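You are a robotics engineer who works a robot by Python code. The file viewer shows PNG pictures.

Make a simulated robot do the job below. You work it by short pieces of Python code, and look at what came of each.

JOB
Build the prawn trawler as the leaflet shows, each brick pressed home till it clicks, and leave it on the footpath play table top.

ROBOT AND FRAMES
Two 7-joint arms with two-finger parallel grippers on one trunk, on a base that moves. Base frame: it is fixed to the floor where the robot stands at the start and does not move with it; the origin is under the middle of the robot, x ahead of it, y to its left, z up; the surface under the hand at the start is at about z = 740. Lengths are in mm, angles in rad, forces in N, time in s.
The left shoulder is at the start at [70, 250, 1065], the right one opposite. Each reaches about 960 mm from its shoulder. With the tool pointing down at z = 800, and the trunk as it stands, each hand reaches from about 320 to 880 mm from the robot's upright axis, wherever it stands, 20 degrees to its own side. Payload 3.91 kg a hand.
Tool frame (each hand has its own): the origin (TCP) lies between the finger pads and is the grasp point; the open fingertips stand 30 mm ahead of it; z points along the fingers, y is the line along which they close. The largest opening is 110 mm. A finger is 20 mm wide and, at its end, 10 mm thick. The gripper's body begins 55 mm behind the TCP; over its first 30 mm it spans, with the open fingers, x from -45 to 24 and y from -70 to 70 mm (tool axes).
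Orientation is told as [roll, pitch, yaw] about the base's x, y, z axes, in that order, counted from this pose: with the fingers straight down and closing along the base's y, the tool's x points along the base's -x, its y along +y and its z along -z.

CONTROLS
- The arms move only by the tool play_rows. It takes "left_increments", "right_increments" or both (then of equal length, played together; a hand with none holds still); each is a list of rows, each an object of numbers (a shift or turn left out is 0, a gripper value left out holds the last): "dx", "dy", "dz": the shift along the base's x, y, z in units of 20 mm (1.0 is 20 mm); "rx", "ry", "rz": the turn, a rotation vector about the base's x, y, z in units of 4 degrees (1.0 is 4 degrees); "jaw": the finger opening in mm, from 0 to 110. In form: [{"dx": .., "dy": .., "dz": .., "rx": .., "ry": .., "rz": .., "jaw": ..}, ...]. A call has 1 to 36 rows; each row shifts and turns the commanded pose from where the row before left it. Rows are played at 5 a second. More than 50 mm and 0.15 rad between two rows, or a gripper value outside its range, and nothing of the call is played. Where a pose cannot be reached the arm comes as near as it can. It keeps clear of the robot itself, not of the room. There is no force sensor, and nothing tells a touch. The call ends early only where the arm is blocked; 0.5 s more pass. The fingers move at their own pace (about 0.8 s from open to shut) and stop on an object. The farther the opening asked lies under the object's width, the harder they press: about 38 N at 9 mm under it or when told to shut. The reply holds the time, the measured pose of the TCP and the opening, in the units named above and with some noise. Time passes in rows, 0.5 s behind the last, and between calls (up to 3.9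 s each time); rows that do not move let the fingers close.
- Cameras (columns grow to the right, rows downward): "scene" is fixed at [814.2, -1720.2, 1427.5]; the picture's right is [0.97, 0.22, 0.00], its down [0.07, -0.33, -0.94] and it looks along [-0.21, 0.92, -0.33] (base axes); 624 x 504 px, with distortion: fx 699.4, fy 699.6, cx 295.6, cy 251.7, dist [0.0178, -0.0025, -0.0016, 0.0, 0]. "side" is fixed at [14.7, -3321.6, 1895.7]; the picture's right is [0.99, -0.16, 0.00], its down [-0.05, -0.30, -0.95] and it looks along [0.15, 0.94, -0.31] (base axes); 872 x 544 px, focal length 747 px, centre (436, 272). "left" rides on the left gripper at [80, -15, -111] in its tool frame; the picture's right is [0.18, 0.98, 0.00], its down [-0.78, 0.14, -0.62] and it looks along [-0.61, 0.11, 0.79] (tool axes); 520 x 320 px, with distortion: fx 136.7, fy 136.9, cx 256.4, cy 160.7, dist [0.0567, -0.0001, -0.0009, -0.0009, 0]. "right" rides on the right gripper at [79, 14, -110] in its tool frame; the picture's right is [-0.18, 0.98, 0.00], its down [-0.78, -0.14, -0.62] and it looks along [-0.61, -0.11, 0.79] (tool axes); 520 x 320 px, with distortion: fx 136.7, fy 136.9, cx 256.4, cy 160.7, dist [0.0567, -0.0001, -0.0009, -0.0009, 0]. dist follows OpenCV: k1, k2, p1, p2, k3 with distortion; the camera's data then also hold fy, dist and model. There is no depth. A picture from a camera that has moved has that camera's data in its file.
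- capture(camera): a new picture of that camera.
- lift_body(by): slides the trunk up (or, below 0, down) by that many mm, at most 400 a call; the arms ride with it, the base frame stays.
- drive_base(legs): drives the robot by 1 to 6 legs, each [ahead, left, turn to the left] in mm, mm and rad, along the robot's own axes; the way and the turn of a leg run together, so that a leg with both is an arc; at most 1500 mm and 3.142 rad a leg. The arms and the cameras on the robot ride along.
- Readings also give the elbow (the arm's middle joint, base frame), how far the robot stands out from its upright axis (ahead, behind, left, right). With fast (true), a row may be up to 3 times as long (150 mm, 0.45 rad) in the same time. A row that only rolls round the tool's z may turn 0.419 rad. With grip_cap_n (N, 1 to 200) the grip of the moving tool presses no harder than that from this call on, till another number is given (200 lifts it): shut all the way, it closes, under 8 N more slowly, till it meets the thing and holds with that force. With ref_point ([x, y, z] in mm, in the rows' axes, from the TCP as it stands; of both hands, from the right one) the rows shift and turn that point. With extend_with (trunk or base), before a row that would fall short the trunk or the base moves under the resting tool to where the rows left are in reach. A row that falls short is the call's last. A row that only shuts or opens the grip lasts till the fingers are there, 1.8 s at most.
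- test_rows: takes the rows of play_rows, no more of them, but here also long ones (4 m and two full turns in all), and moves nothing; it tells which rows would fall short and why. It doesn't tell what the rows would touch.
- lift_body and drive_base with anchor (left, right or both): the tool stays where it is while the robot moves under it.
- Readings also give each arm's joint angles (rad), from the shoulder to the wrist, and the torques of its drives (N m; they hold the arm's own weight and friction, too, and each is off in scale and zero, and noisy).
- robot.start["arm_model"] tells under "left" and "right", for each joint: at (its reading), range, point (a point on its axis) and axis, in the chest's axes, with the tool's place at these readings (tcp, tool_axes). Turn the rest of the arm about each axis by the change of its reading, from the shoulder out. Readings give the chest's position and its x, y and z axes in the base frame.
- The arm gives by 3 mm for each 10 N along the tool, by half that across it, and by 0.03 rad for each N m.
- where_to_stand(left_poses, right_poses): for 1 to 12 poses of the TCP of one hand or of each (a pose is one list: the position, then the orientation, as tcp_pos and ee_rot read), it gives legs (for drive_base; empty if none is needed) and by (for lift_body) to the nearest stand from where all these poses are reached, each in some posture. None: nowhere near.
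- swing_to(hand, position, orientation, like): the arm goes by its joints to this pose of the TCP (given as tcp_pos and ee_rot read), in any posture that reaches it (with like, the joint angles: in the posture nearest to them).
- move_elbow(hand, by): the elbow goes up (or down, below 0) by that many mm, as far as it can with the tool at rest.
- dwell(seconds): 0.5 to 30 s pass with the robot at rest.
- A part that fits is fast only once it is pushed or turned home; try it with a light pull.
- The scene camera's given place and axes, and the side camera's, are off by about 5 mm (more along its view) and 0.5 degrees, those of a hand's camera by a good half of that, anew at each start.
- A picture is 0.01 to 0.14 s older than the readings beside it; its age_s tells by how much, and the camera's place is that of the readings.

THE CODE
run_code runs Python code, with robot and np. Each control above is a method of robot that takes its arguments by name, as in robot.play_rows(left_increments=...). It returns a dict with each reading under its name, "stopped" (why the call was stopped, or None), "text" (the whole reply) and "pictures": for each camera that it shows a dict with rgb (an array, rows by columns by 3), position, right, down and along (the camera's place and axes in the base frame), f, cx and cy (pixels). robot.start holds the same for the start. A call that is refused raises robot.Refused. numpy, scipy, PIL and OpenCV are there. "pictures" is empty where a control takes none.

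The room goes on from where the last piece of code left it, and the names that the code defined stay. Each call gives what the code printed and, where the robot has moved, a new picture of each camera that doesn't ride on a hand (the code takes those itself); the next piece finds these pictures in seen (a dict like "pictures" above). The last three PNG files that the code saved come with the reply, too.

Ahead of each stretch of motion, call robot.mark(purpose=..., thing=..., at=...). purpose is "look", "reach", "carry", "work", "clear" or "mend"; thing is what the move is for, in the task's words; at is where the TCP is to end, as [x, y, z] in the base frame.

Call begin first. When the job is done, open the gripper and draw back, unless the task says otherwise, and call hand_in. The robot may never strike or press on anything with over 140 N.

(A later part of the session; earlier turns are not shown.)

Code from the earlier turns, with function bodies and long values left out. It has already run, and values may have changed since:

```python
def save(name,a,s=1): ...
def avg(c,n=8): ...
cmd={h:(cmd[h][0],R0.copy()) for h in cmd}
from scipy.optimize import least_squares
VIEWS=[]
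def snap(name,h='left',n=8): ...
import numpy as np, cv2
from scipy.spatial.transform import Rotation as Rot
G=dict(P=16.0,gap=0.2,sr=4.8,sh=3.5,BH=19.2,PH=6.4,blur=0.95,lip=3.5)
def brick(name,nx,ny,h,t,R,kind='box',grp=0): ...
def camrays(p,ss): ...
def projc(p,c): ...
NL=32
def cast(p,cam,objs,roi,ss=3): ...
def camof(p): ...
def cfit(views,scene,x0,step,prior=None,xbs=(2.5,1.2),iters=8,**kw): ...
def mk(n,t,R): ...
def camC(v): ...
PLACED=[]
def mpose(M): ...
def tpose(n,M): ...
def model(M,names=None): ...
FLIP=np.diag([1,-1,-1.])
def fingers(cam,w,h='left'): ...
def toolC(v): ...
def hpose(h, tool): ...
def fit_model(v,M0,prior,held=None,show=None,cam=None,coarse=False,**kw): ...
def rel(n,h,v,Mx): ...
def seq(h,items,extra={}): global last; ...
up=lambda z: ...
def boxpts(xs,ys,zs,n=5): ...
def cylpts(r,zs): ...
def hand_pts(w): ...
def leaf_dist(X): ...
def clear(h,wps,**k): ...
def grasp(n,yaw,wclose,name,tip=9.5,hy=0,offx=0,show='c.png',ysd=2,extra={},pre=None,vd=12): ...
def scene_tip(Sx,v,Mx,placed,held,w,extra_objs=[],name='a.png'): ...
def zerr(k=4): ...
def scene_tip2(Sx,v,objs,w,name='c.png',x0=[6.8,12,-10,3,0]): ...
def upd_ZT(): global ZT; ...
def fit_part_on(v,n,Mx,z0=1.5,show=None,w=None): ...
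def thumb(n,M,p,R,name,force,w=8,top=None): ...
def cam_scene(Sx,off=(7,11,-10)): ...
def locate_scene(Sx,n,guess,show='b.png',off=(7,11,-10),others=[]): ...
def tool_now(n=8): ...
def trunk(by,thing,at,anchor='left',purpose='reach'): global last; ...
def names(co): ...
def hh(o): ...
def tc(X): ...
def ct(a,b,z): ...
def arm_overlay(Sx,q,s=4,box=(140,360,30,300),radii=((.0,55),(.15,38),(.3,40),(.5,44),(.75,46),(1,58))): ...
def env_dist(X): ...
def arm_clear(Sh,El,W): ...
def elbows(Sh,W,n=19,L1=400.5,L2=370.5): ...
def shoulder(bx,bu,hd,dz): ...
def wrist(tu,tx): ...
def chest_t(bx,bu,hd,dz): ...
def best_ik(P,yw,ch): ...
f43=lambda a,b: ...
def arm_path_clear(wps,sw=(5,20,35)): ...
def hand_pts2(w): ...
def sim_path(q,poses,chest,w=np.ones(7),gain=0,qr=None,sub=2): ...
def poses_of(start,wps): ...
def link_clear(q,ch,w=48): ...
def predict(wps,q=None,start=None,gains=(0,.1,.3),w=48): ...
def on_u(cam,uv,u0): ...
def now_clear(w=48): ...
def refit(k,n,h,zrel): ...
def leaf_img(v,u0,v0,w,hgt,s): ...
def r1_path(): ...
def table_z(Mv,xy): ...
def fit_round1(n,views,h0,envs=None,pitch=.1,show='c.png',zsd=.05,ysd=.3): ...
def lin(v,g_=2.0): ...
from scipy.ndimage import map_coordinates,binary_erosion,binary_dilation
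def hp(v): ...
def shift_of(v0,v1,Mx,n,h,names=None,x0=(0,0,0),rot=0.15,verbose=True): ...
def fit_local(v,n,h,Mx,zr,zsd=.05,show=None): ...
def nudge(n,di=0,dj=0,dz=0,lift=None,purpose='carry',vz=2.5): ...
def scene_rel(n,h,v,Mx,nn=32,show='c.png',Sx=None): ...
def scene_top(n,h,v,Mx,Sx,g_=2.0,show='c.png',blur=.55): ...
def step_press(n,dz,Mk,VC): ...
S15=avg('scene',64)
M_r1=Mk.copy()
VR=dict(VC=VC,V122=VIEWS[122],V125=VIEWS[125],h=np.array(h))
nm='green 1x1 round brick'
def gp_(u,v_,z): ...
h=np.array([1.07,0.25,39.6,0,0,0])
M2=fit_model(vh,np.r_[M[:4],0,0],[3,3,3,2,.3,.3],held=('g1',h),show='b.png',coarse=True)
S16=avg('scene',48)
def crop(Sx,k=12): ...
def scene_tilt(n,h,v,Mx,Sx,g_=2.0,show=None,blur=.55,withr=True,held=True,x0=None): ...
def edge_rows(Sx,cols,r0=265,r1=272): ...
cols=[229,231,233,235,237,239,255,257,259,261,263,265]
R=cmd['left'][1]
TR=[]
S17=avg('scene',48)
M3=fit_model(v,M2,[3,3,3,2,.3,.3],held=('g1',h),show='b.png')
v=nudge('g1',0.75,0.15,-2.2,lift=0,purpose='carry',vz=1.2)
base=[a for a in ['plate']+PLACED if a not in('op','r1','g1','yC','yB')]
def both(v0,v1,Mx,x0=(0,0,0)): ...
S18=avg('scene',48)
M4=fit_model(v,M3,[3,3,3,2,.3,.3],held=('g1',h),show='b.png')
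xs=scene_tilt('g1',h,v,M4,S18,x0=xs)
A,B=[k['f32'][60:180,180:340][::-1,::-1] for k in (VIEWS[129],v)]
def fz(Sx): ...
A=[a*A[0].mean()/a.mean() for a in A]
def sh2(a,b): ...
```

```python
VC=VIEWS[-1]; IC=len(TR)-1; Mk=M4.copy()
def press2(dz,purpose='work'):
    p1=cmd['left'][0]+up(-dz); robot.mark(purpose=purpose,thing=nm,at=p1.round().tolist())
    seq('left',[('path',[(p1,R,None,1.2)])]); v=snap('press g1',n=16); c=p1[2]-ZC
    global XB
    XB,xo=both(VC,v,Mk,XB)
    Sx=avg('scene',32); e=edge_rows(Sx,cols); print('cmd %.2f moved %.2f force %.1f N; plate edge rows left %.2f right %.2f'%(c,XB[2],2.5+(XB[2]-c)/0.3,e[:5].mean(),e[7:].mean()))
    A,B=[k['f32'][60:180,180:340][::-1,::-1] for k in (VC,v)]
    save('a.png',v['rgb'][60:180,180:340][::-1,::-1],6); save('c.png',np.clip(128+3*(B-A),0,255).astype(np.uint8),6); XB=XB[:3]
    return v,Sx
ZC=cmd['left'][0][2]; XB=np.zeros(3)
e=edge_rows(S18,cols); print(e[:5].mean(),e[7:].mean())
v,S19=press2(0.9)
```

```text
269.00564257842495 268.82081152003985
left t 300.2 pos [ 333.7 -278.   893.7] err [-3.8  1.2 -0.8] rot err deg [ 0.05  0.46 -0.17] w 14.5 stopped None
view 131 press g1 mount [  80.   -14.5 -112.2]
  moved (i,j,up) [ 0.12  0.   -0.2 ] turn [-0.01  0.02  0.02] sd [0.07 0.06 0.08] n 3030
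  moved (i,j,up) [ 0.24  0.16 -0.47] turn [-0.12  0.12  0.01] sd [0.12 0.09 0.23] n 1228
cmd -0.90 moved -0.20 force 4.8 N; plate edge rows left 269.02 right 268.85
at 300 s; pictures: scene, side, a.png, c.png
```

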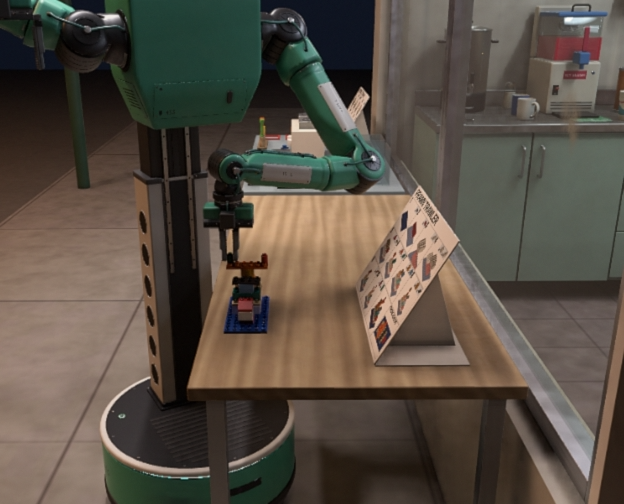

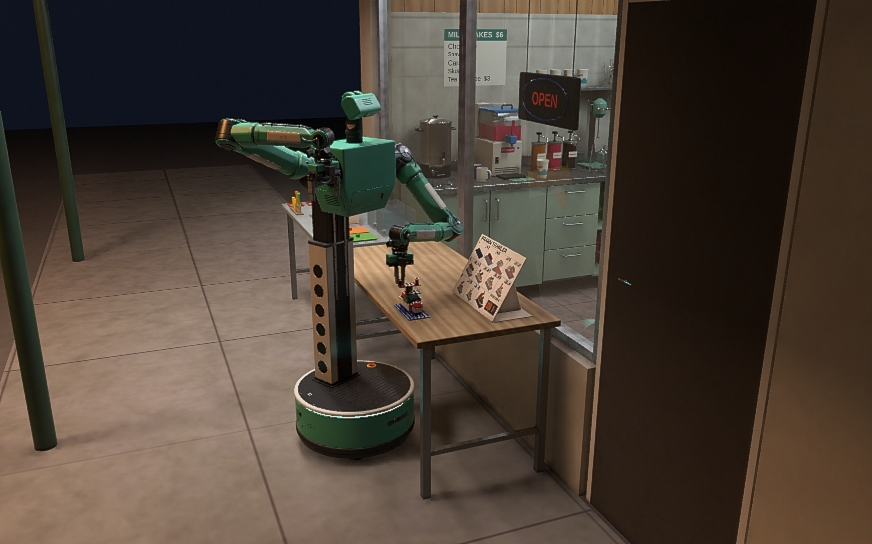

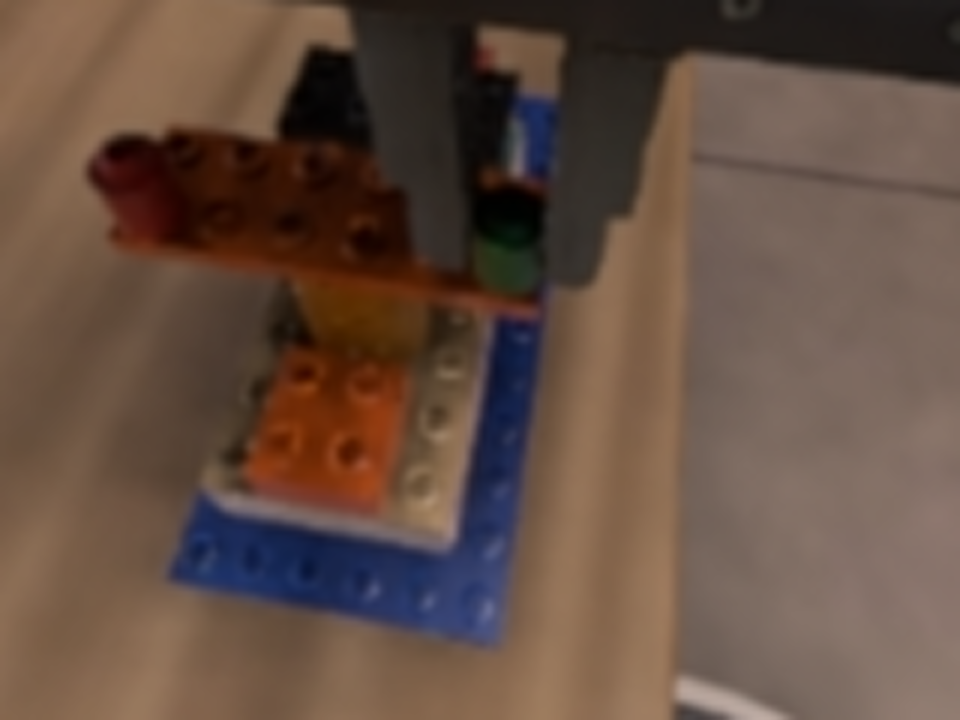

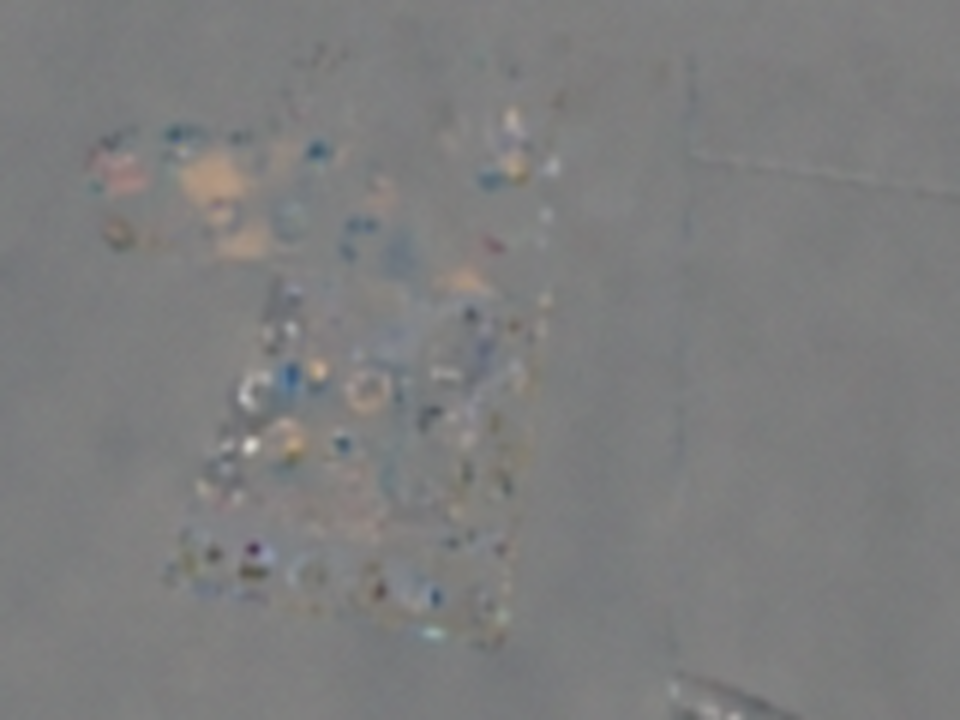

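```python
v,S20=press2(0.65)
```

```text
left t 300.6 pos [ 333.8 -278.   893.4] err [-3.7  1.2 -0.4] rot err deg [ 0.05  0.46 -0.17] w 14.5 stopped None
view 132 press g1 mount [  80.5  -15.4 -112.8]
  moved (i,j,up) [ 0.05  0.01 -0.93] turn [-0.09 -0.05  0.07] sd [0.08 0.07 0.11] n 3030
  moved (i,j,up) [ 0.56  0.43 -1.68] turn [-0.08  0.46  0.13] sd [0.13 0.1  0.28] n 1228
cmd -1.55 moved -0.93 force 4.6 N; plate edge rows left 269.03 right 268.66
at 301 s; pictures: scene, side, a.png, c.png
```

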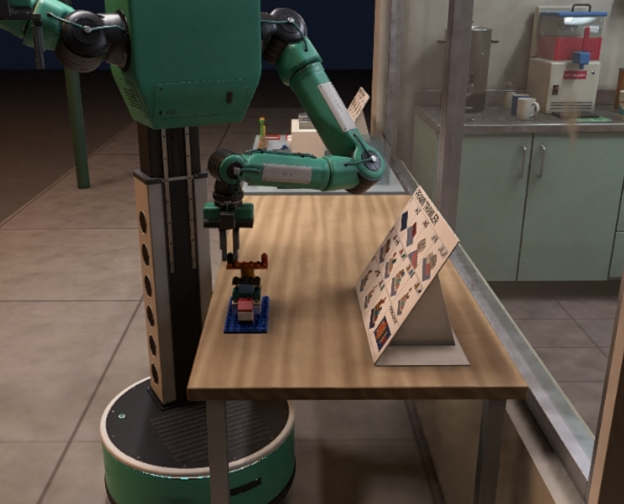

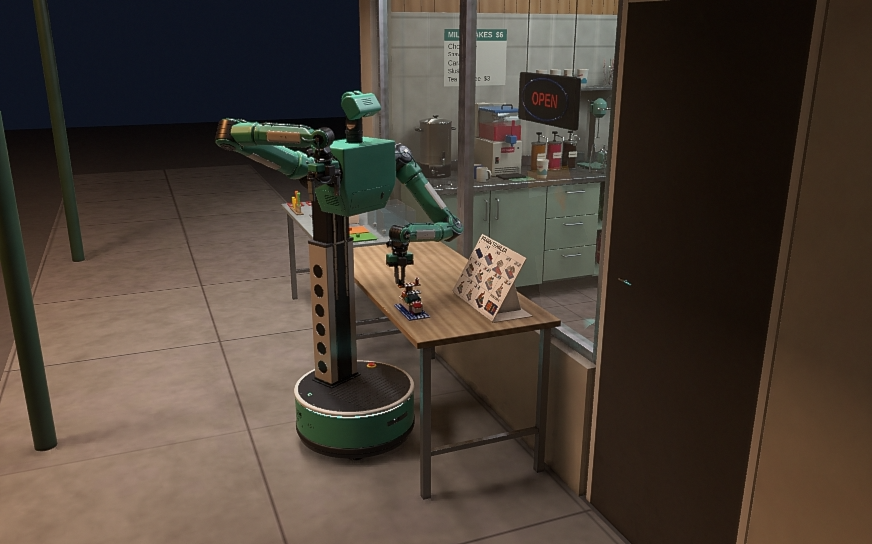

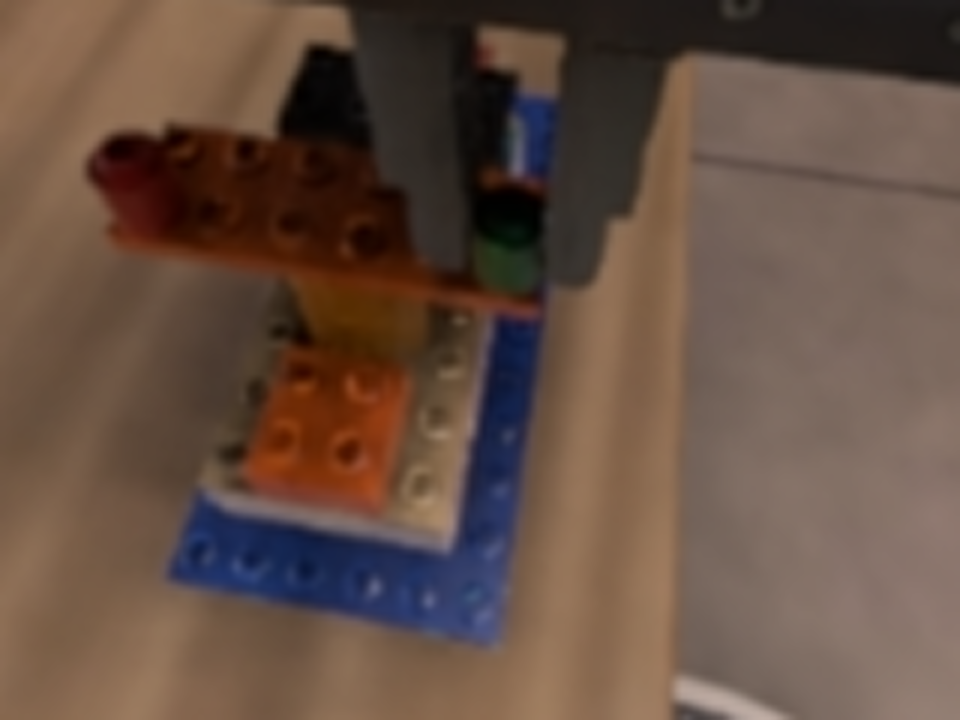

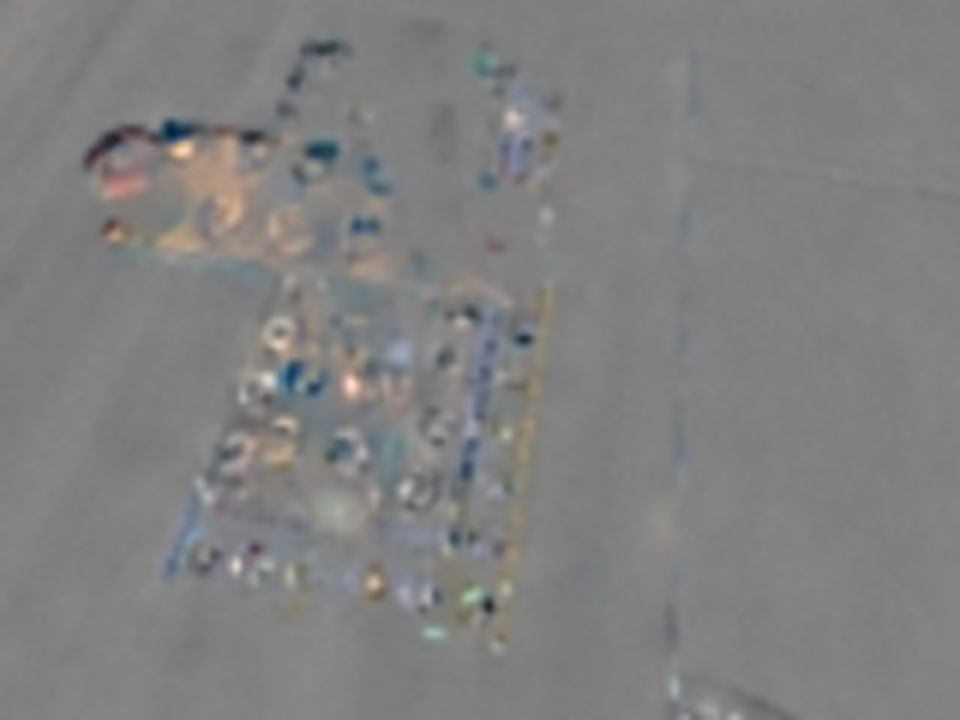

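```python
def tilt_of(v0,v1,Mx,xb,jp,n='g1',hx=None,names=('op','r1'),verbose=True):
    """extra turn of the orange plate about the yellow brick's edge (jp=-16 or 16 mm from the middle), given the camera's move xb against the hull"""
    hx=h if hx is None else hx
    cam=camC(v0); C,Rc=cam; objs=model(Mx); nmod=len(objs); alln=['plate']+PLACED
    ex=([mk(n,*hpose(hx,toolC(v0)))] if n else [])+fingers(cam,v0['state']['left_width']+0.5)
    H_,W_=v0['rgb'].shape[:2]; Lb,Z=cast(v0,cam,objs+ex,(0,0,W_,H_),1); Lb=Lb.astype(int); idx=np.where(Lb>=0,Lb//NL,-1)
    mm=np.isin(idx,[alln.index(a) for a in names]); bad=binary_dilation(idx>=nmod,iterations=3); bad[172:]=True
    Zm=np.where(mm,Z,1e9).astype(np.float32); Zd=np.where(mm,Zm,cv2.erode(Zm,np.ones((3,3))))
    m_=(Zd<1e8)&~bad&~(Z<Zd-3)
    X=(camrays(v0,1)[m_]*Zd[m_][:,None])@Rc+C
    A,B=hp(v0),hp(v1); t0=hpose(hx,toolC(v0))[0]; Rm=mpose(Mx)[1]; ref=A[m_]
    uv0=projc(v0,(X-C)@Rc.T); vv,uu=np.nonzero(m_); cor=np.c_[uu,vv]-uv0
    pv=tpose('op',Mx)[0]+Rm@[0,jp,0]
    Q=Rot.from_rotvec(Rm@np.radians(xb[3:6])).as_matrix(); C2=t0+Q@(C-t0)+Rm@xb[:3]; R2=Rc@Q.T
    def rs(a):
        Y=pv+(X-pv)@Rot.from_rotvec(Rm[:,0]*np.radians(a[0])).as_matrix().T
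        uv=projc(v0,(Y-C2)@R2.T)+cor
        val=np.stack([map_coordinates(B[...,c],[uv[:,1],uv[:,0]],order=3,mode='nearest') for c in range(3)],1)
        return (val-ref).ravel()/0.09
    r_=least_squares(rs,[0.],loss='soft_l1',f_scale=.5,jac=lambda a:((rs(a+.05)-rs(a-.05))/.1)[:,None])
    if verbose: print('  plate turn (far end up +) %.2f deg, sd %.2f'%(r_.x[0],1/np.sqrt((r_.jac**2).sum())))
    return r_.x[0]
for a,b,Mx,x0,jp in [(128,129,M2,(1.4,0,-6),16),(129,130,M3,(0,0,-1.4),16),(130,131,M4,(0,0,-.2),-16),(131,132,M4,(0,0,-.7),-16),(130,132,M4,(0,0,-.9),-16)]:
    print(a,b); xb=shift_of(VIEWS[a],VIEWS[b],Mx,'g1',h,names=base,x0=x0); tilt_of(VIEWS[a],VIEWS[b],Mx,xb,jp)
PLACED.remove('r1')
try:
    for a,b,x0 in [(119,120,(0,0,0)),(120,121,(0,0,-1)),(121,122,(0,0,-1.7)),(122,123,(0,0,-.2)),(123,124,(0,0,0)),(124,125,(0,0,-.4))]:
        print(a,b); xb=shift_of(VIEWS[a],VIEWS[b],M_r1,'r1',VR['h'],names=base,x0=x0); tilt_of(VIEWS[a],VIEWS[b],M_r1,xb,16,'r1',VR['h'],('op',))
finally: PLACED.append('r1')
```

```text
128 129
  moved (i,j,up) [ 1.41  0.05 -6.03] turn [-0.02  0.13 -0.24] sd [0.1  0.09 0.11] n 2842
  plate turn (far end up +) 0.13 deg, sd 0.11
129 130
  moved (i,j,up) [-0.09 -0.04 -1.41] turn [-0.24 -0.05 -0.13] sd [0.1  0.08 0.11] n 2998
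  plate turn (far end up +) 1.07 deg, sd 0.10
130 131
  moved (i,j,up) [ 0.12  0.   -0.2 ] turn [-0.01  0.02  0.02] sd [0.07 0.06 0.08] n 3030
  plate turn (far end up +) 0.21 deg, sd 0.05
131 132
  moved (i,j,up) [-0.05 -0.01 -0.82] turn [-0.06 -0.06  0.06] sd [0.08 0.07 0.11] n 3041
  plate turn (far end up +) -0.26 deg, sd 0.05
130 132
  moved (i,j,up) [ 0.05  0.01 -0.93] turn [-0.09 -0.05  0.07] sd [0.08 0.07 0.11] n 3030
  plate turn (far end up +) -0.02 deg, sd 0.06
119 120
  moved (i,j,up) [ 0.04  0.04 -0.09] turn [-0.02  0.01 -0.01] sd [0.06 0.04 0.06] n 3558
  plate turn (far end up +) -0.06 deg, sd 0.04
120 121
  moved (i,j,up) [ 0.08 -0.02 -1.2 ] turn [0.02 0.06 0.04] sd [0.07 0.05 0.08] n 3569
  plate turn (far end up +) -0.05 deg, sd 0.06
121 122
  moved (i,j,up) [-0.02 -0.02 -1.68] turn [-0.04 -0.06 -0.07] sd [0.07 0.05 0.07] n 3583
  plate turn (far end up +) 0.15 deg, sd 0.05
122 123
  moved (i,j,up) [-0.05  0.05 -0.21] turn [-0.01 -0.    0.02] sd [0.06 0.04 0.06] n 3651
  plate turn (far end up +) -0.63 deg, sd 0.05
123 124
  moved (i,j,up) [ 0.04  0.02 -0.06] turn [-0.01  0.03 -0.  ] sd [0.06 0.04 0.06] n 3665
  plate turn (far end up +) -0.04 deg, sd 0.04
124 125
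  moved (i,j,up) [-0.03  0.04 -0.44] turn [-0.02  0.08  0.02] sd [0.07 0.05 0.07] n 3600
  plate turn (far end up +) 0.01 deg, sd 0.05
at 301 s; pictures: none, as the robot has not moved
```

```python
XB=XB+[0,0,-1.8]
v,S21=press2(2.3)
xb=shift_of(VC,v,Mk,'g1',h,names=base,x0=XB); tilt_of(VC,v,Mk,xb,-16)
xb=shift_of(VIEWS[-2],v,Mk,'g1',h,names=base,x0=(0,0,-1.8)); tilt_of(VIEWS[-2],v,Mk,xb,-16)
```

```text
left t 301.3 pos [ 334.7 -277.7  891.5] err [-2.8  1.5 -0. ] rot err deg [ 0.05  0.46 -0.17] w 14.5 stopped None
view 133 press g1 mount [  80.5  -15.3 -111.6]
  moved (i,j,up) [ 0.17 -0.   -2.92] turn [-0.13  0.07  0.03] sd [0.09 0.08 0.11] n 3030
  moved (i,j,up) [ 0.18  0.4  -2.15] turn [-1.83  0.07 -0.44] sd [0.17 0.12 0.33] n 1228
cmd -3.85 moved -2.92 force 5.6 N; plate edge rows left 269.06 right 268.59
  moved (i,j,up) [ 0.17 -0.   -2.92] turn [-0.13  0.07  0.03] sd [0.09 0.08 0.11] n 3030
  plate turn (far end up +) 0.53 deg, sd 0.07
  moved (i,j,up) [-0.06 -0.01 -1.88] turn [-0.03  0.05 -0.08] sd [0.09 0.07 0.1 ] n 3056
  plate turn (far end up +) 0.34 deg, sd 0.06
at 301 s; pictures: scene, side, a.png, c.png
```

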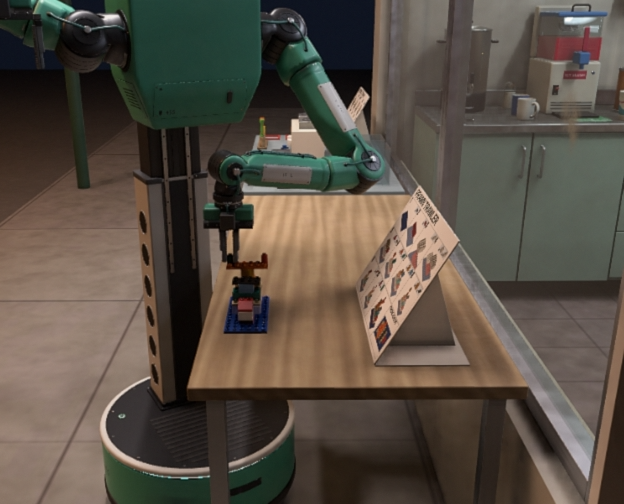

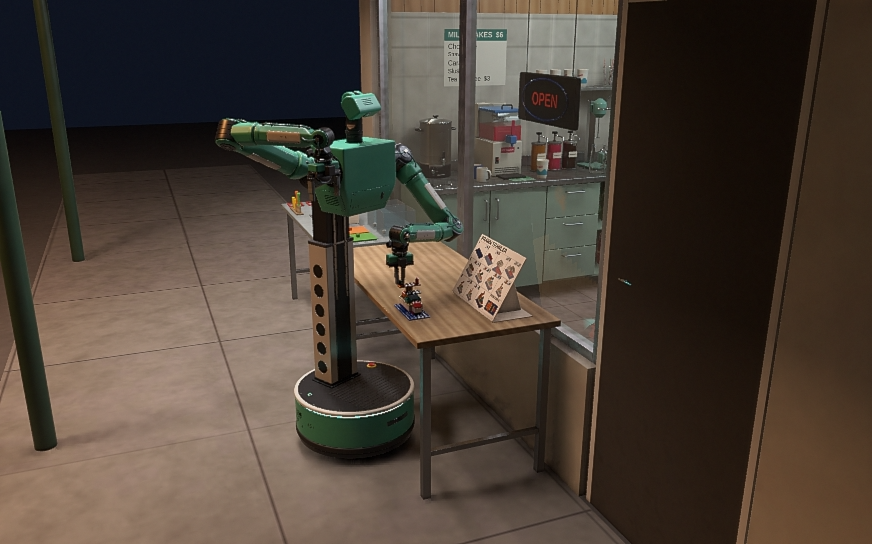

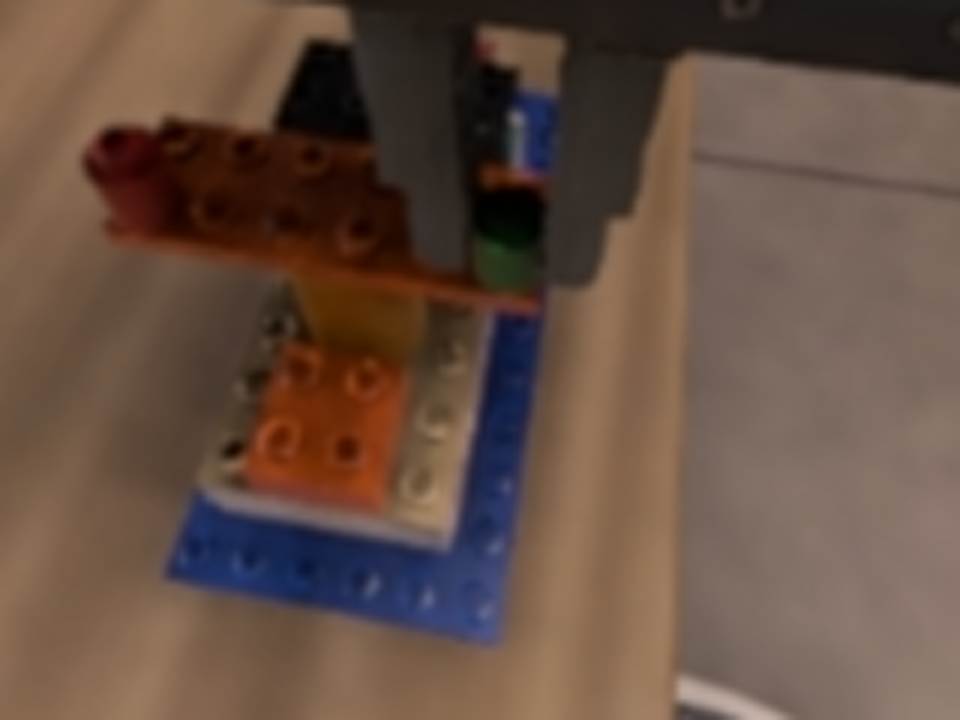

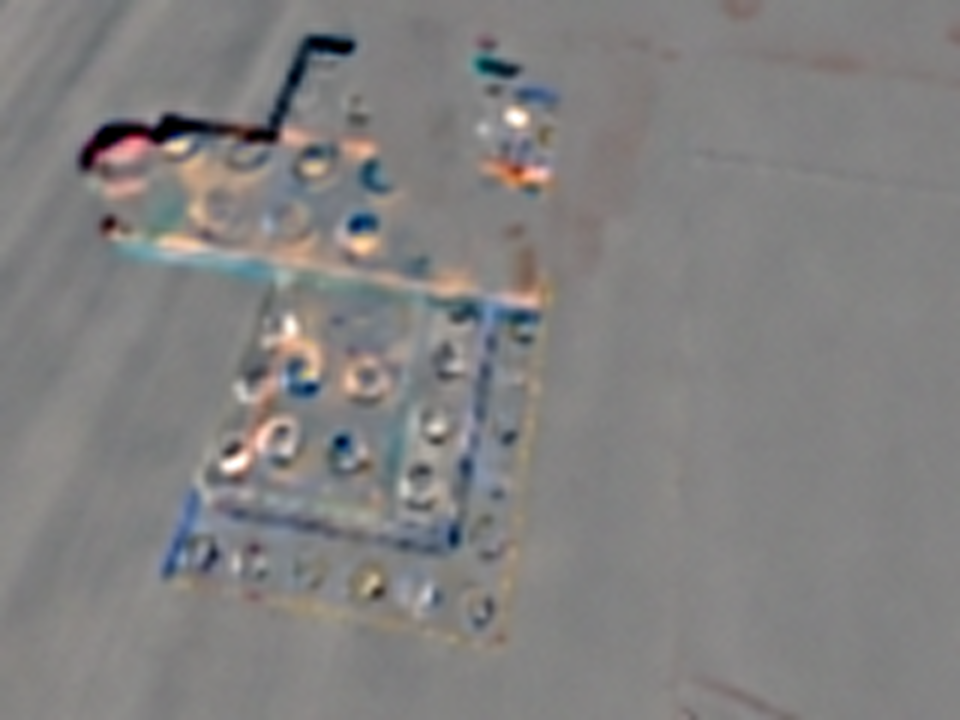

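```python
VG=dict(VC=VC,VE=VIEWS[-1],h=h.copy(),Mk=Mk.copy())
p=cmd['left'][0].copy(); z0=ZC-2.17; print(p,z0)
Rm=mpose(Mk)[1]
pc=p+Rm@[-1.07-0.4,40.25,0]; pc[2]=z0+17.9+3.5
wps=[(np.r_[p[:2],z0+25],R,70,16),(np.r_[pc[:2],z0+27],R,None,22),(pc,R,None,6)]
predict(wps,w=70)
robot.mark(purpose='clear',thing=nm,at=[round(p[0]),round(p[1]),round(z0+25)])
seq('left',[('path',[(np.r_[p[:2],z0],R,None,4)]),('jaw',30)])
PLACED.append('g1')
robot.mark(purpose='reach',thing='red and green 1x1 round bricks on the orange plate',at=pc.round().tolist())
seq('left',[('path',wps)])
vt=snap('over lamps',n=16); save('a.png',vt['rgb'][60:180,180:340][::-1,::-1],7)
M5=fit_model(vt,np.r_[Mk[:4],0,0],[3,3,3,2,.5,.5],show='b.png',coarse=True)
S22=avg('scene',48); save('c.png',S22['rgb'][235:300,212:285],12)
```

```text
[ 337.47118339 -279.1824596   891.53356884] 893.2135688423223
gain 0 min hand/fore/elbow/upper [257. 154.  66.  71.] rows [5 5 4 4] of 6 end [257. 154.  66.  71.] elbow [  39.  -67. 1045.] q [ 0.67  0.38 -1.39  2.07  0.75 -1.76  1.02] margin 0.21
gain 0.1 min hand/fore/elbow/upper [257. 153.  56.  61.] rows [5 5 4 4] of 6 end [257. 153.  57.  62.] elbow [  67.  -28. 1095.] q [ 0.87  0.4  -1.58  2.07  0.86 -1.63  1.15] margin 0.27
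gain 0.3 min hand/fore/elbow/upper [257. 160.  68.  73.] rows [5 4 0 0] of 6 end [257. 160.  78.  83.] elbow [  78.    3. 1136.] q [ 1.01  0.39 -1.73  2.07  0.94 -1.51  1.24] margin 0.33
left t 302.0 pos [ 334.2 -277.6  892. ] err [-3.3  1.6 -1.2] rot err deg [ 0.16  0.48 -0.16] w 30.3 stopped None
left t 303.5 pos [ 372.6 -266.4  912.3] err [-3.7  2.  -2.3] rot err deg [-0.28  0.38 -0.17] w 70.1 stopped None
view 134 over lamps mount [  80.9  -14.8 -113.1]
model [ 386.31 -307.62  737.35  -76.87    0.44   -0.34] sd [0.08 0.07 0.13 0.05 0.05 0.06] 3.3
at 304 s; pictures: scene, side, a.png, b.png, c.png
```

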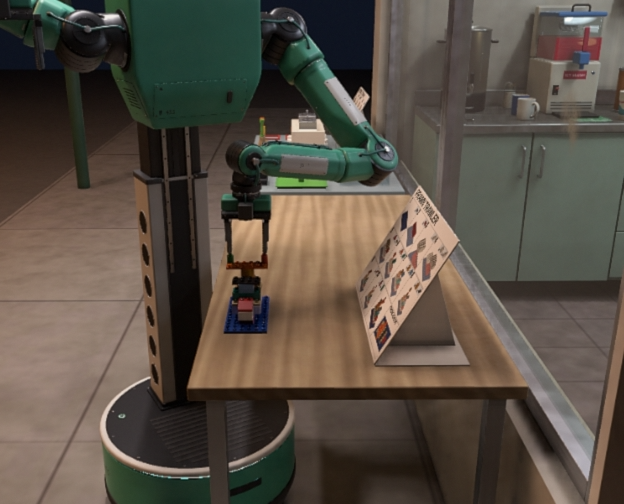

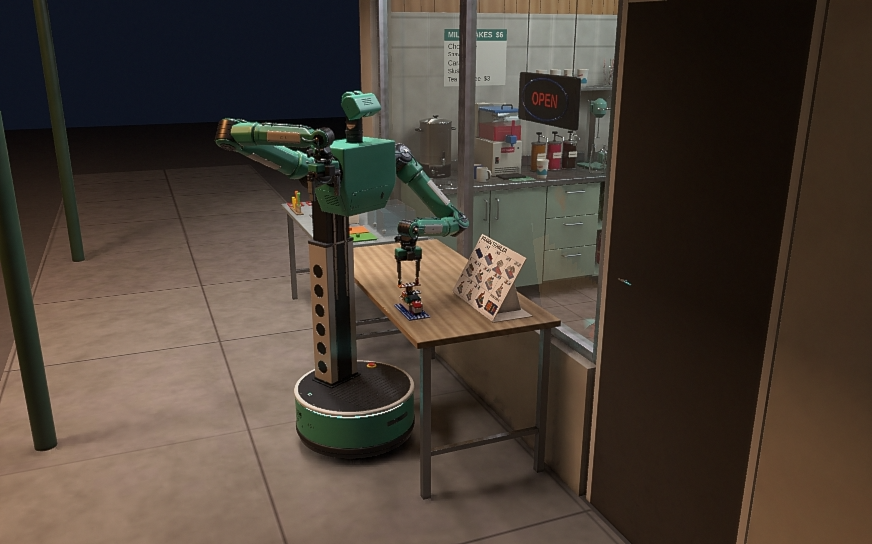

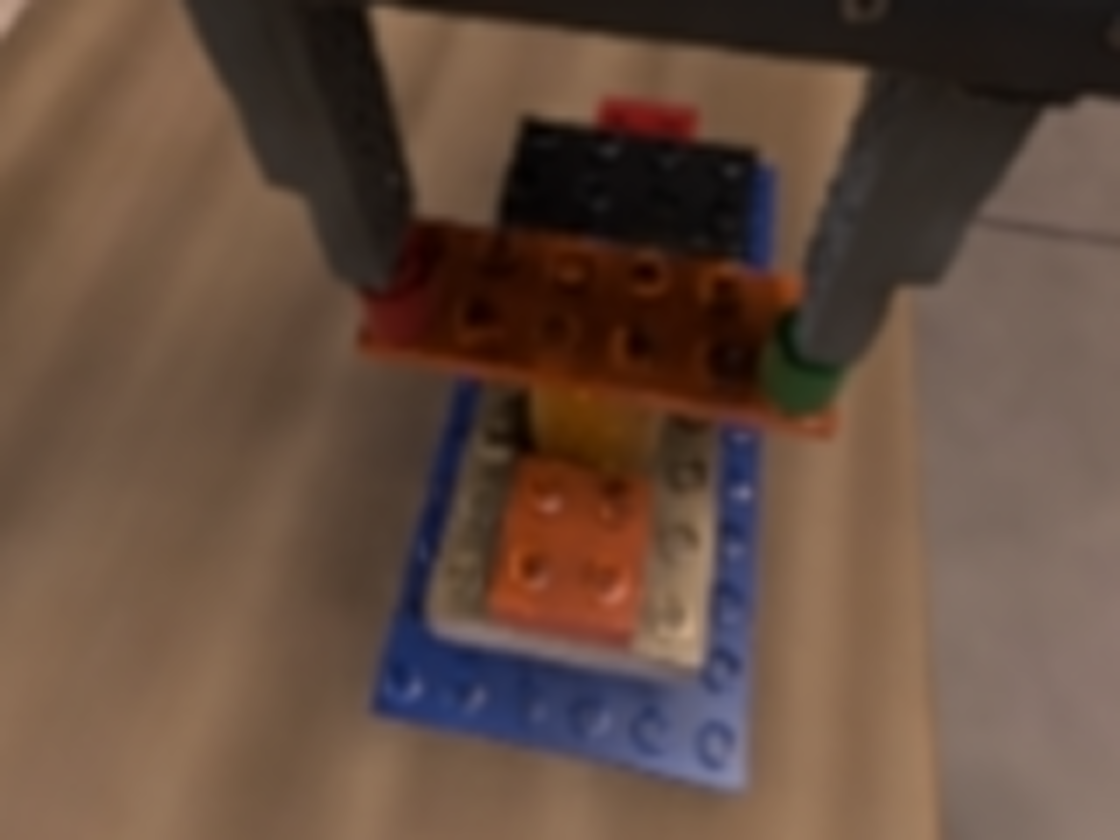

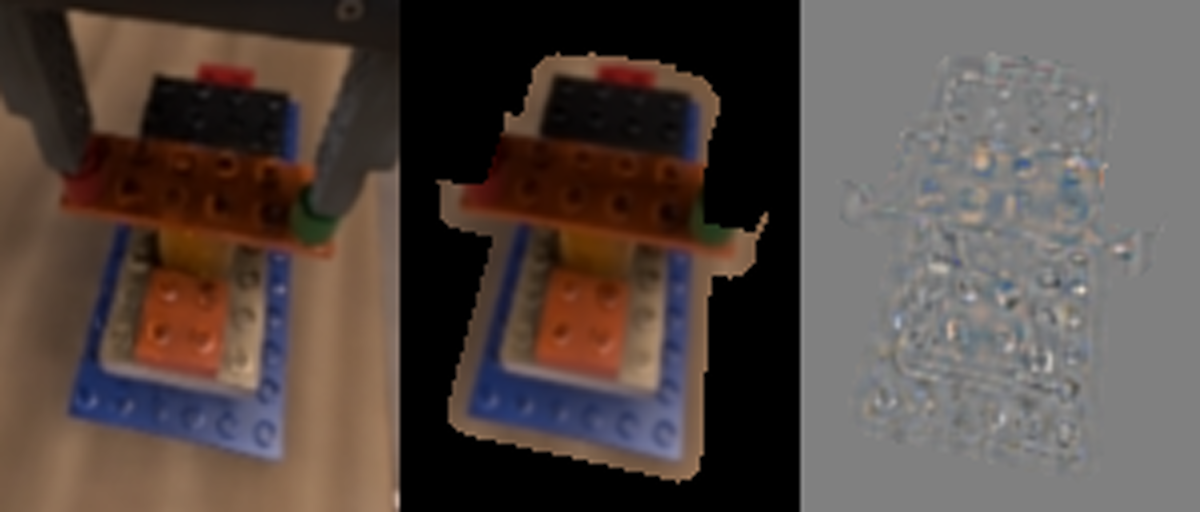

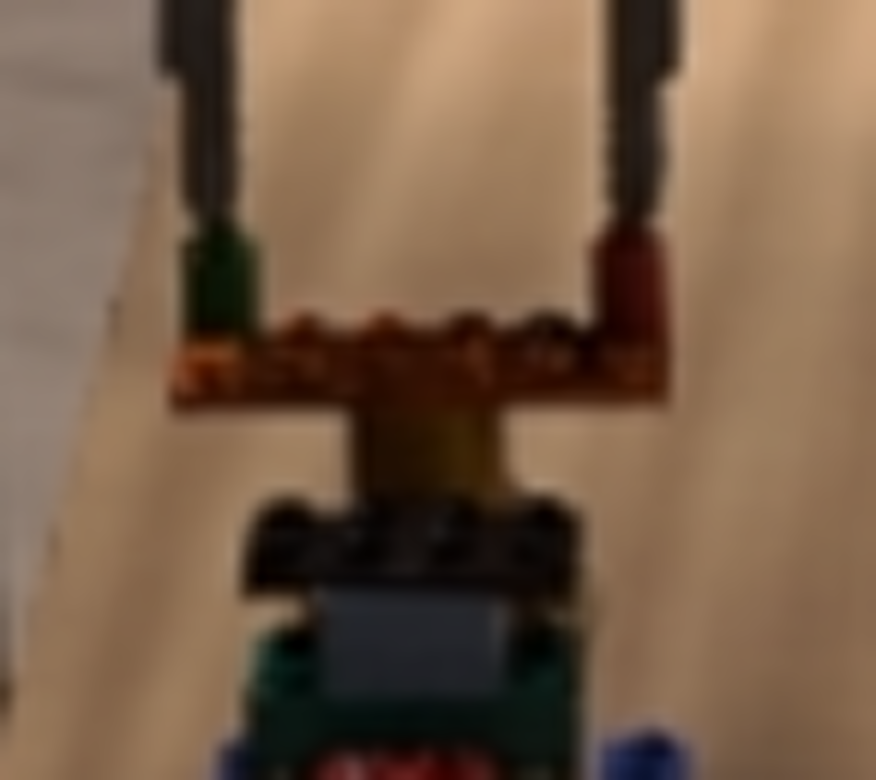

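```python
def tips(v,Mx):
    p_,R_=toolC(v); Rm_=mpose(Mx)[1]; w=v['state']['left_width']
    for n_,s in (('g1',-1),('r1',1)):
        print(n_,(Rm_.T@(p_+R_@[0,s*(w/2+5.5),33.3]-tpose(n_,Mx)[0])-[0,0,24.2]).round(2))
    print('tool against the model, deg',np.degrees(Rot.from_matrix(Rm_.T@R_@np.diag([-1,1,-1])).as_rotvec()).round(2))
tips(vt,M5)
for k,Mx in ((VIEWS[116],None),(VIEWS[128],M2),(VIEWS[130],M4)):
    if Mx is not None: tips(k,Mx)
print(edge_rows(S22,cols).round(2))
def scene_fin(Sx,Mx,v=None,show='c.png',blur=.55,x0=None):
    Sl=lin(Sx,2.0); Gs=dict(G); G['blur']=blur; G['cblur']=1.2; G['PH']=6.2
    try:
        C0,Rc0=camof(Sx); Mx=np.r_[Mx[:4],0,0]; Rm_=mpose(Mx)[1]; to,Ro=tpose('op',Mx); to=to+up(5.8-6.2); tr,Rr1=tpose('r1',Mx); tg,Rg=tpose('g1',Mx)
        rest=model(Mx,['yC','yB','blk'])[1:]
        def sc(x,k):
            Q=Rot.from_rotvec(Rm_[:,0]*np.radians(x[2])).as_matrix(); f_=[]
            if v is not None:
                p_,R_=toolC(v); w=v['state']['left_width']
                f_=[brick('f',20,10.5,26,p_+Rm_@[0,x[5],x[6+(s>0)]]+R_@[0,s*(w/2+5.8),33.3],R_@FLIP,'plain') for s in(-1,1)]+[brick('f',20,14,70,p_+Rm_@[0,x[5],0]+R_@[0,s*(w/2+7.5),9],R_@FLIP,'plain') for s in(-1,1)]
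            return (C0+Rc0.T@[x[0],x[1],-10],Rc0),[mk('op',to,Q@Ro),mk('g1',to+Q@(tg-to)+up(x[3]),Q@Rg),mk('r1',to+Q@(tr-to)+up(x[4]),Q@Rr1)]+f_+rest
        x,sd,T=cfit([Sl],sc,x0 if x0 is not None else [9.6,10.7,0,0,0,0,0,0],[.7]*8,prior=[10,10,3,3,3,3,3,3],xbs=(0.7,),iters=14,focus=[0,1,2]+([3,4] if v is not None else []))
        print('scene: offset',x[:2].round(2),'(tilt, g1 up, r1 up, fingers j, left tip, right tip)',x[2:].round(2),'sd',sd.round(2),round(T[0].rms,1))
        if show: save(show,T[0].show(10)[::-1,::-1])
    finally: G.update(Gs)
    return x
xf=scene_fin(S22,M5,vt)
```

```text
g1 [-1.4  -0.34  3.92]
r1 [-1.25  0.76  3.31]
tool against the model, deg [-0.43 -0.35 -0.1 ]
g1 [ -0.89 -13.2   -6.4 ]
r1 [ -0.84 -67.6   -6.45]
tool against the model, deg [-0.1  -0.1  -0.12]
g1 [  0.67 -12.91 -14.69]
r1 [  0.83 -67.41 -14.84]
tool against the model, deg [-0.35 -0.02 -0.36]
[269.03 269.23 269.12 269.02 269.03 269.   268.71 268.64 268.56 268.55 268.62 268.47]
scene: offset [10.51 10.44] (tilt, g1 up, r1 up, fingers j, left tip, right tip) [ 0.69  1.14 -0.25  0.91  1.11  1.  ] sd [0.07 0.06 0.11 0.36 0.25 0.09 0.3  0.21] 8.7
at 304 s; pictures: c.png
```

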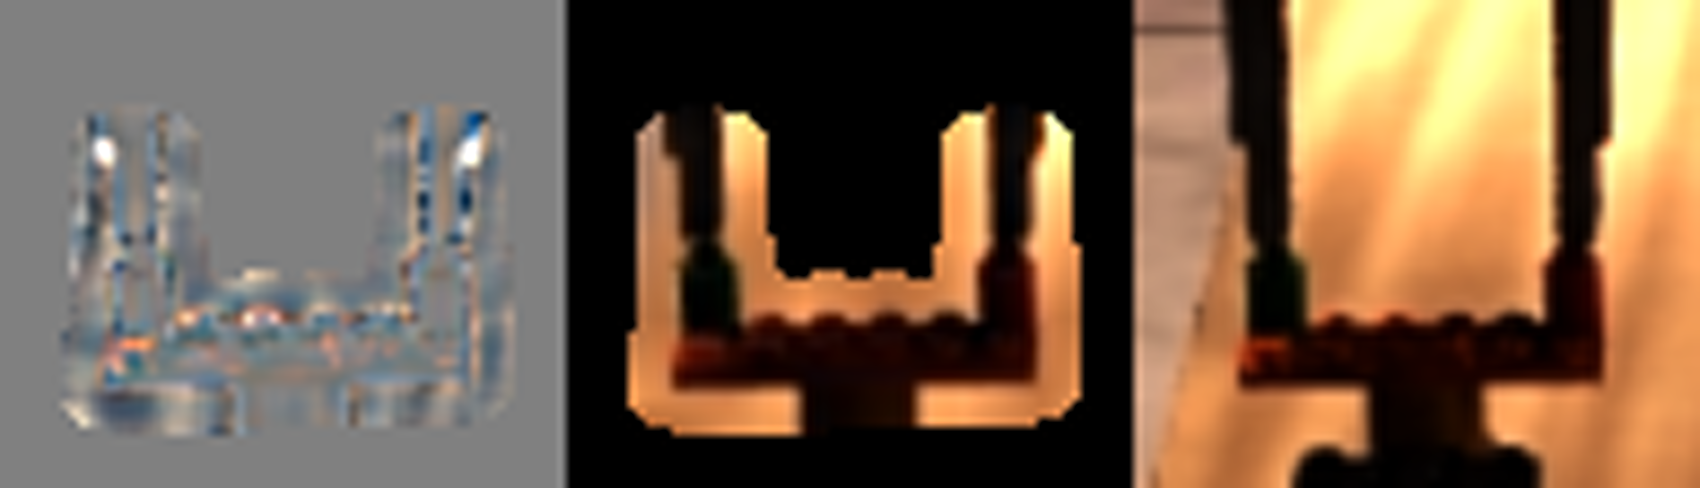

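```python
nm='red and green 1x1 round bricks on the orange plate'
Rm=mpose(np.r_[M5[:4],0,0])[1]
R=Rot.from_rotvec(Rm@np.radians([0.35,0.2,0.1])).as_matrix()@cmd['left'][1]
p=cmd['left'][0]+Rm@[1.2,-0.35,0]; ZP=p[2]
robot.mark(purpose='work',thing=nm,at=(p+up(-13)).round().tolist())
seq('left',[('path',[(p+up(-1.0),R,66.8,2.0),(p+up(-6.2),R,None,2.0)])])
v=snap('press lamps',n=16); save('a.png',v['rgb'][60:180,180:340][::-1,::-1],7)
h0=np.array([0,0,33.3,0,0,0.])
def shift0(v0,v1,Mx,names,x0):
    # the part argument is only a reference point here, so a tiny stand-in between the fingers is used
    return shift_of(v0,v1,Mx,'g1',h0,names=names,x0=x0)
xb=shift0(vt,v,M5,base,(1,-.3,-4)); tilt_of(vt,v,M5,xb,-16,n=None,hx=h0,names=('op',))
S23=avg('scene',48); print(edge_rows(S23,cols).round(2)); save('c.png',S23['rgb'][235:300,212:285],12); vt2=v
```

```text
left t 304.7 pos [ 374.3 -266.7  908.4] err [-1.9  3.  -0. ] rot err deg [-0.26  0.16 -0.32] w 66.5 stopped None
view 135 press lamps mount [  79.8  -15.2 -111.8]
  moved (i,j,up) [ 1.52  0.38 -3.74] turn [ 0.38 -0.02 -0.06] sd [0.1  0.08 0.09] n 3157
  plate turn (far end up +) -0.63 deg, sd 0.10
[269.02 269.17 269.09 269.05 269.04 268.99 268.8  268.7  268.61 268.61 268.66 268.63]
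at 305 s; pictures: scene, side, a.png, c.png
```

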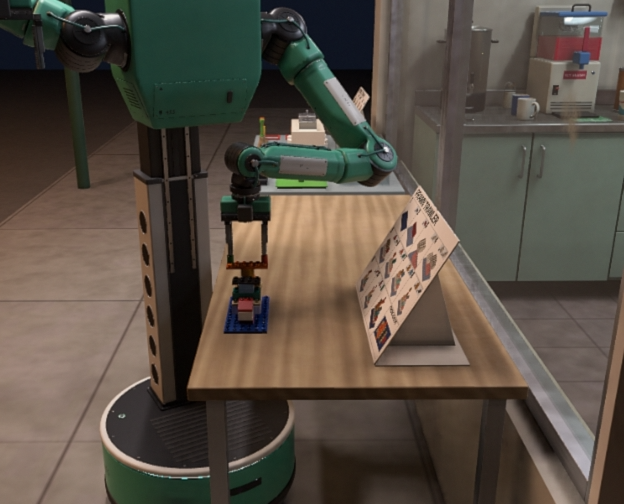

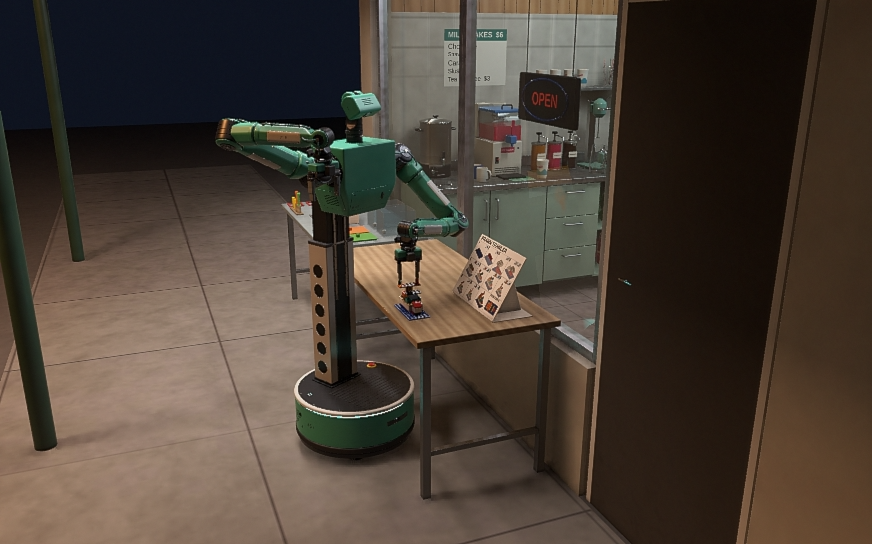

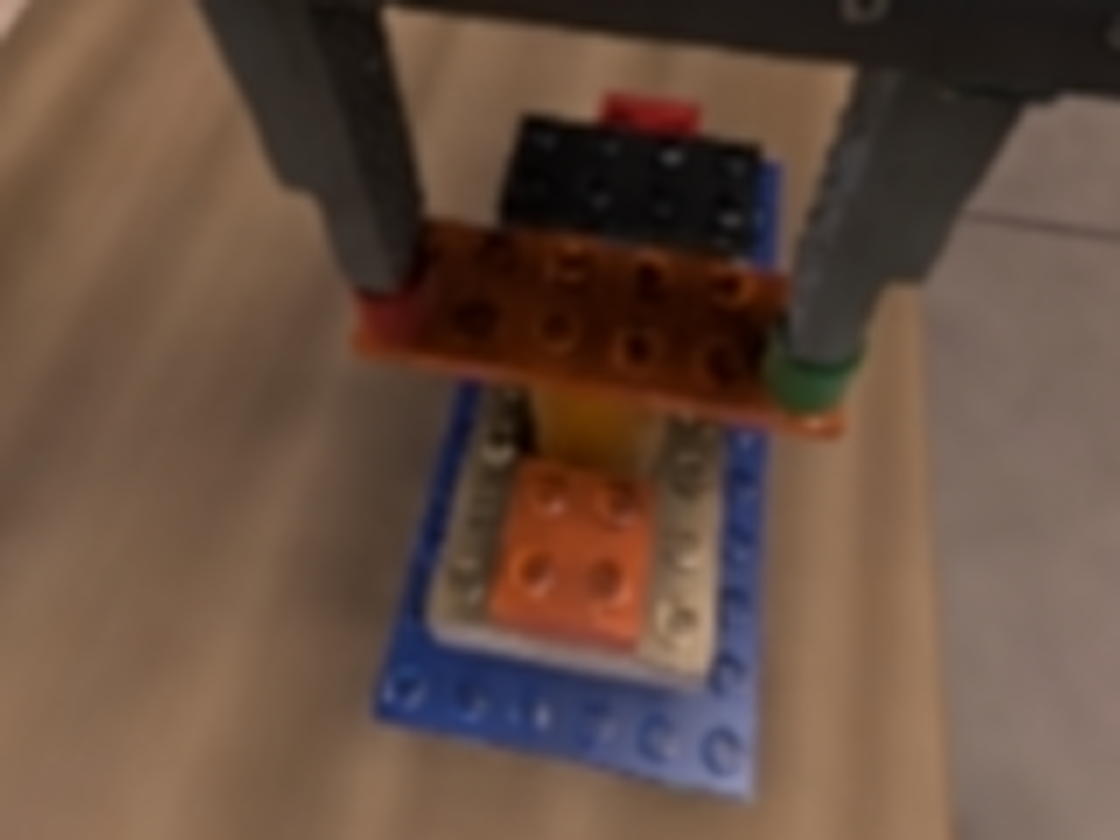

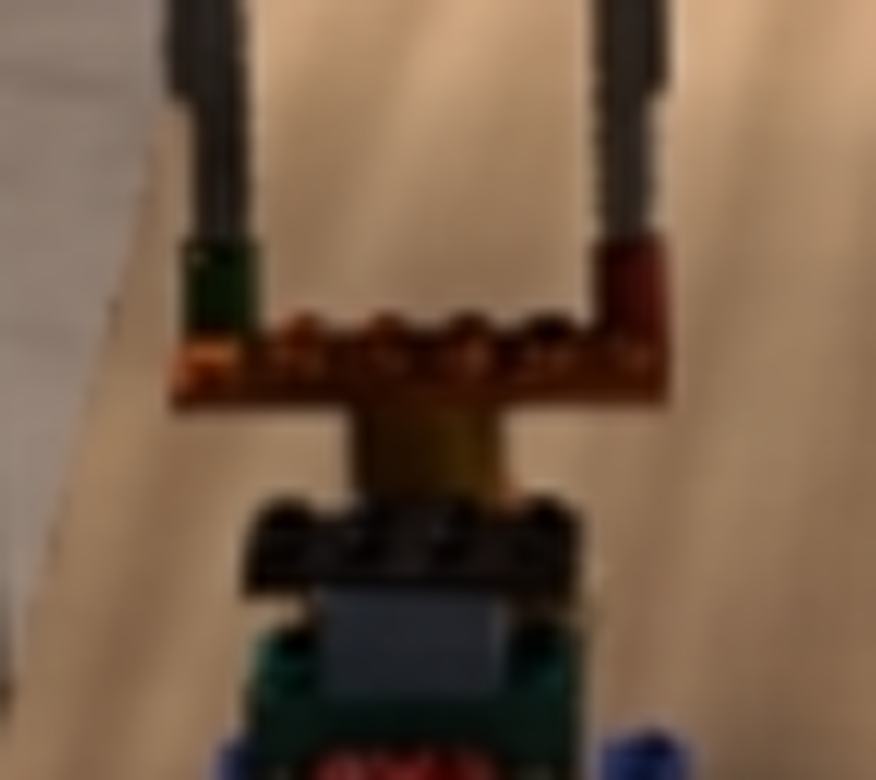

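```python
robot.mark(purpose='work',thing=nm,at=(p+up(-13)).round().tolist())
seq('left',[('path',[(p+up(-13.0),R,None,2.2)])])
v=snap('press lamps',n=16); save('a.png',v['rgb'][60:180,180:340][::-1,::-1],7)
xb=shift0(vt2,v,M5,base,(0,0,-.4)); tilt_of(vt2,v,M5,xb,-16,n=None,hx=h0,names=('op',))
xb=shift0(vt,v,M5,base,(1.5,.4,-4)); tilt_of(vt,v,M5,xb,-16,n=None,hx=h0,names=('op',))
S24=avg('scene',48); print(edge_rows(S24,cols).round(2)); vt3=v
A=[fz(k) for k in (S22,S23,S24)]; A=[a*A[0].mean()/a.mean() for a in A]
save('c.png',np.concatenate([np.clip(A[2],0,255),np.clip(128+4*np.concatenate([A[1]-A[0],A[2]-A[1]],1),0,255)],1).astype(np.uint8),7)
A,B=[k['f32'][60:180,180:340][::-1,::-1] for k in (vt2,v)]
save('b.png',np.clip(128+4*(B-A),0,255).astype(np.uint8),7)
```

```text
left t 305.8 pos [ 372.9 -268.4  907.8] err [-3.3  1.3  6.2] rot err deg [-0.43  0.12 -0.38] w 66.8 stopped None
view 136 press lamps mount [  80.2  -14.7 -111.2]
  moved (i,j,up) [ 0.12  0.08 -0.61] turn [-0.04 -0.02 -0.01] sd [0.08 0.06 0.07] n 3306
  plate turn (far end up +) -0.24 deg, sd 0.10
  moved (i,j,up) [ 1.74  0.43 -4.41] turn [ 0.35 -0.   -0.09] sd [0.1  0.08 0.09] n 3157
  plate turn (far end up +) -0.86 deg, sd 0.11
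[269.16 269.23 269.08 269.04 269.03 269.02 268.95 268.88 268.84 268.81 268.83 268.8 ]
at 306 s; pictures: scene, side, a.png, c.png, b.png
```

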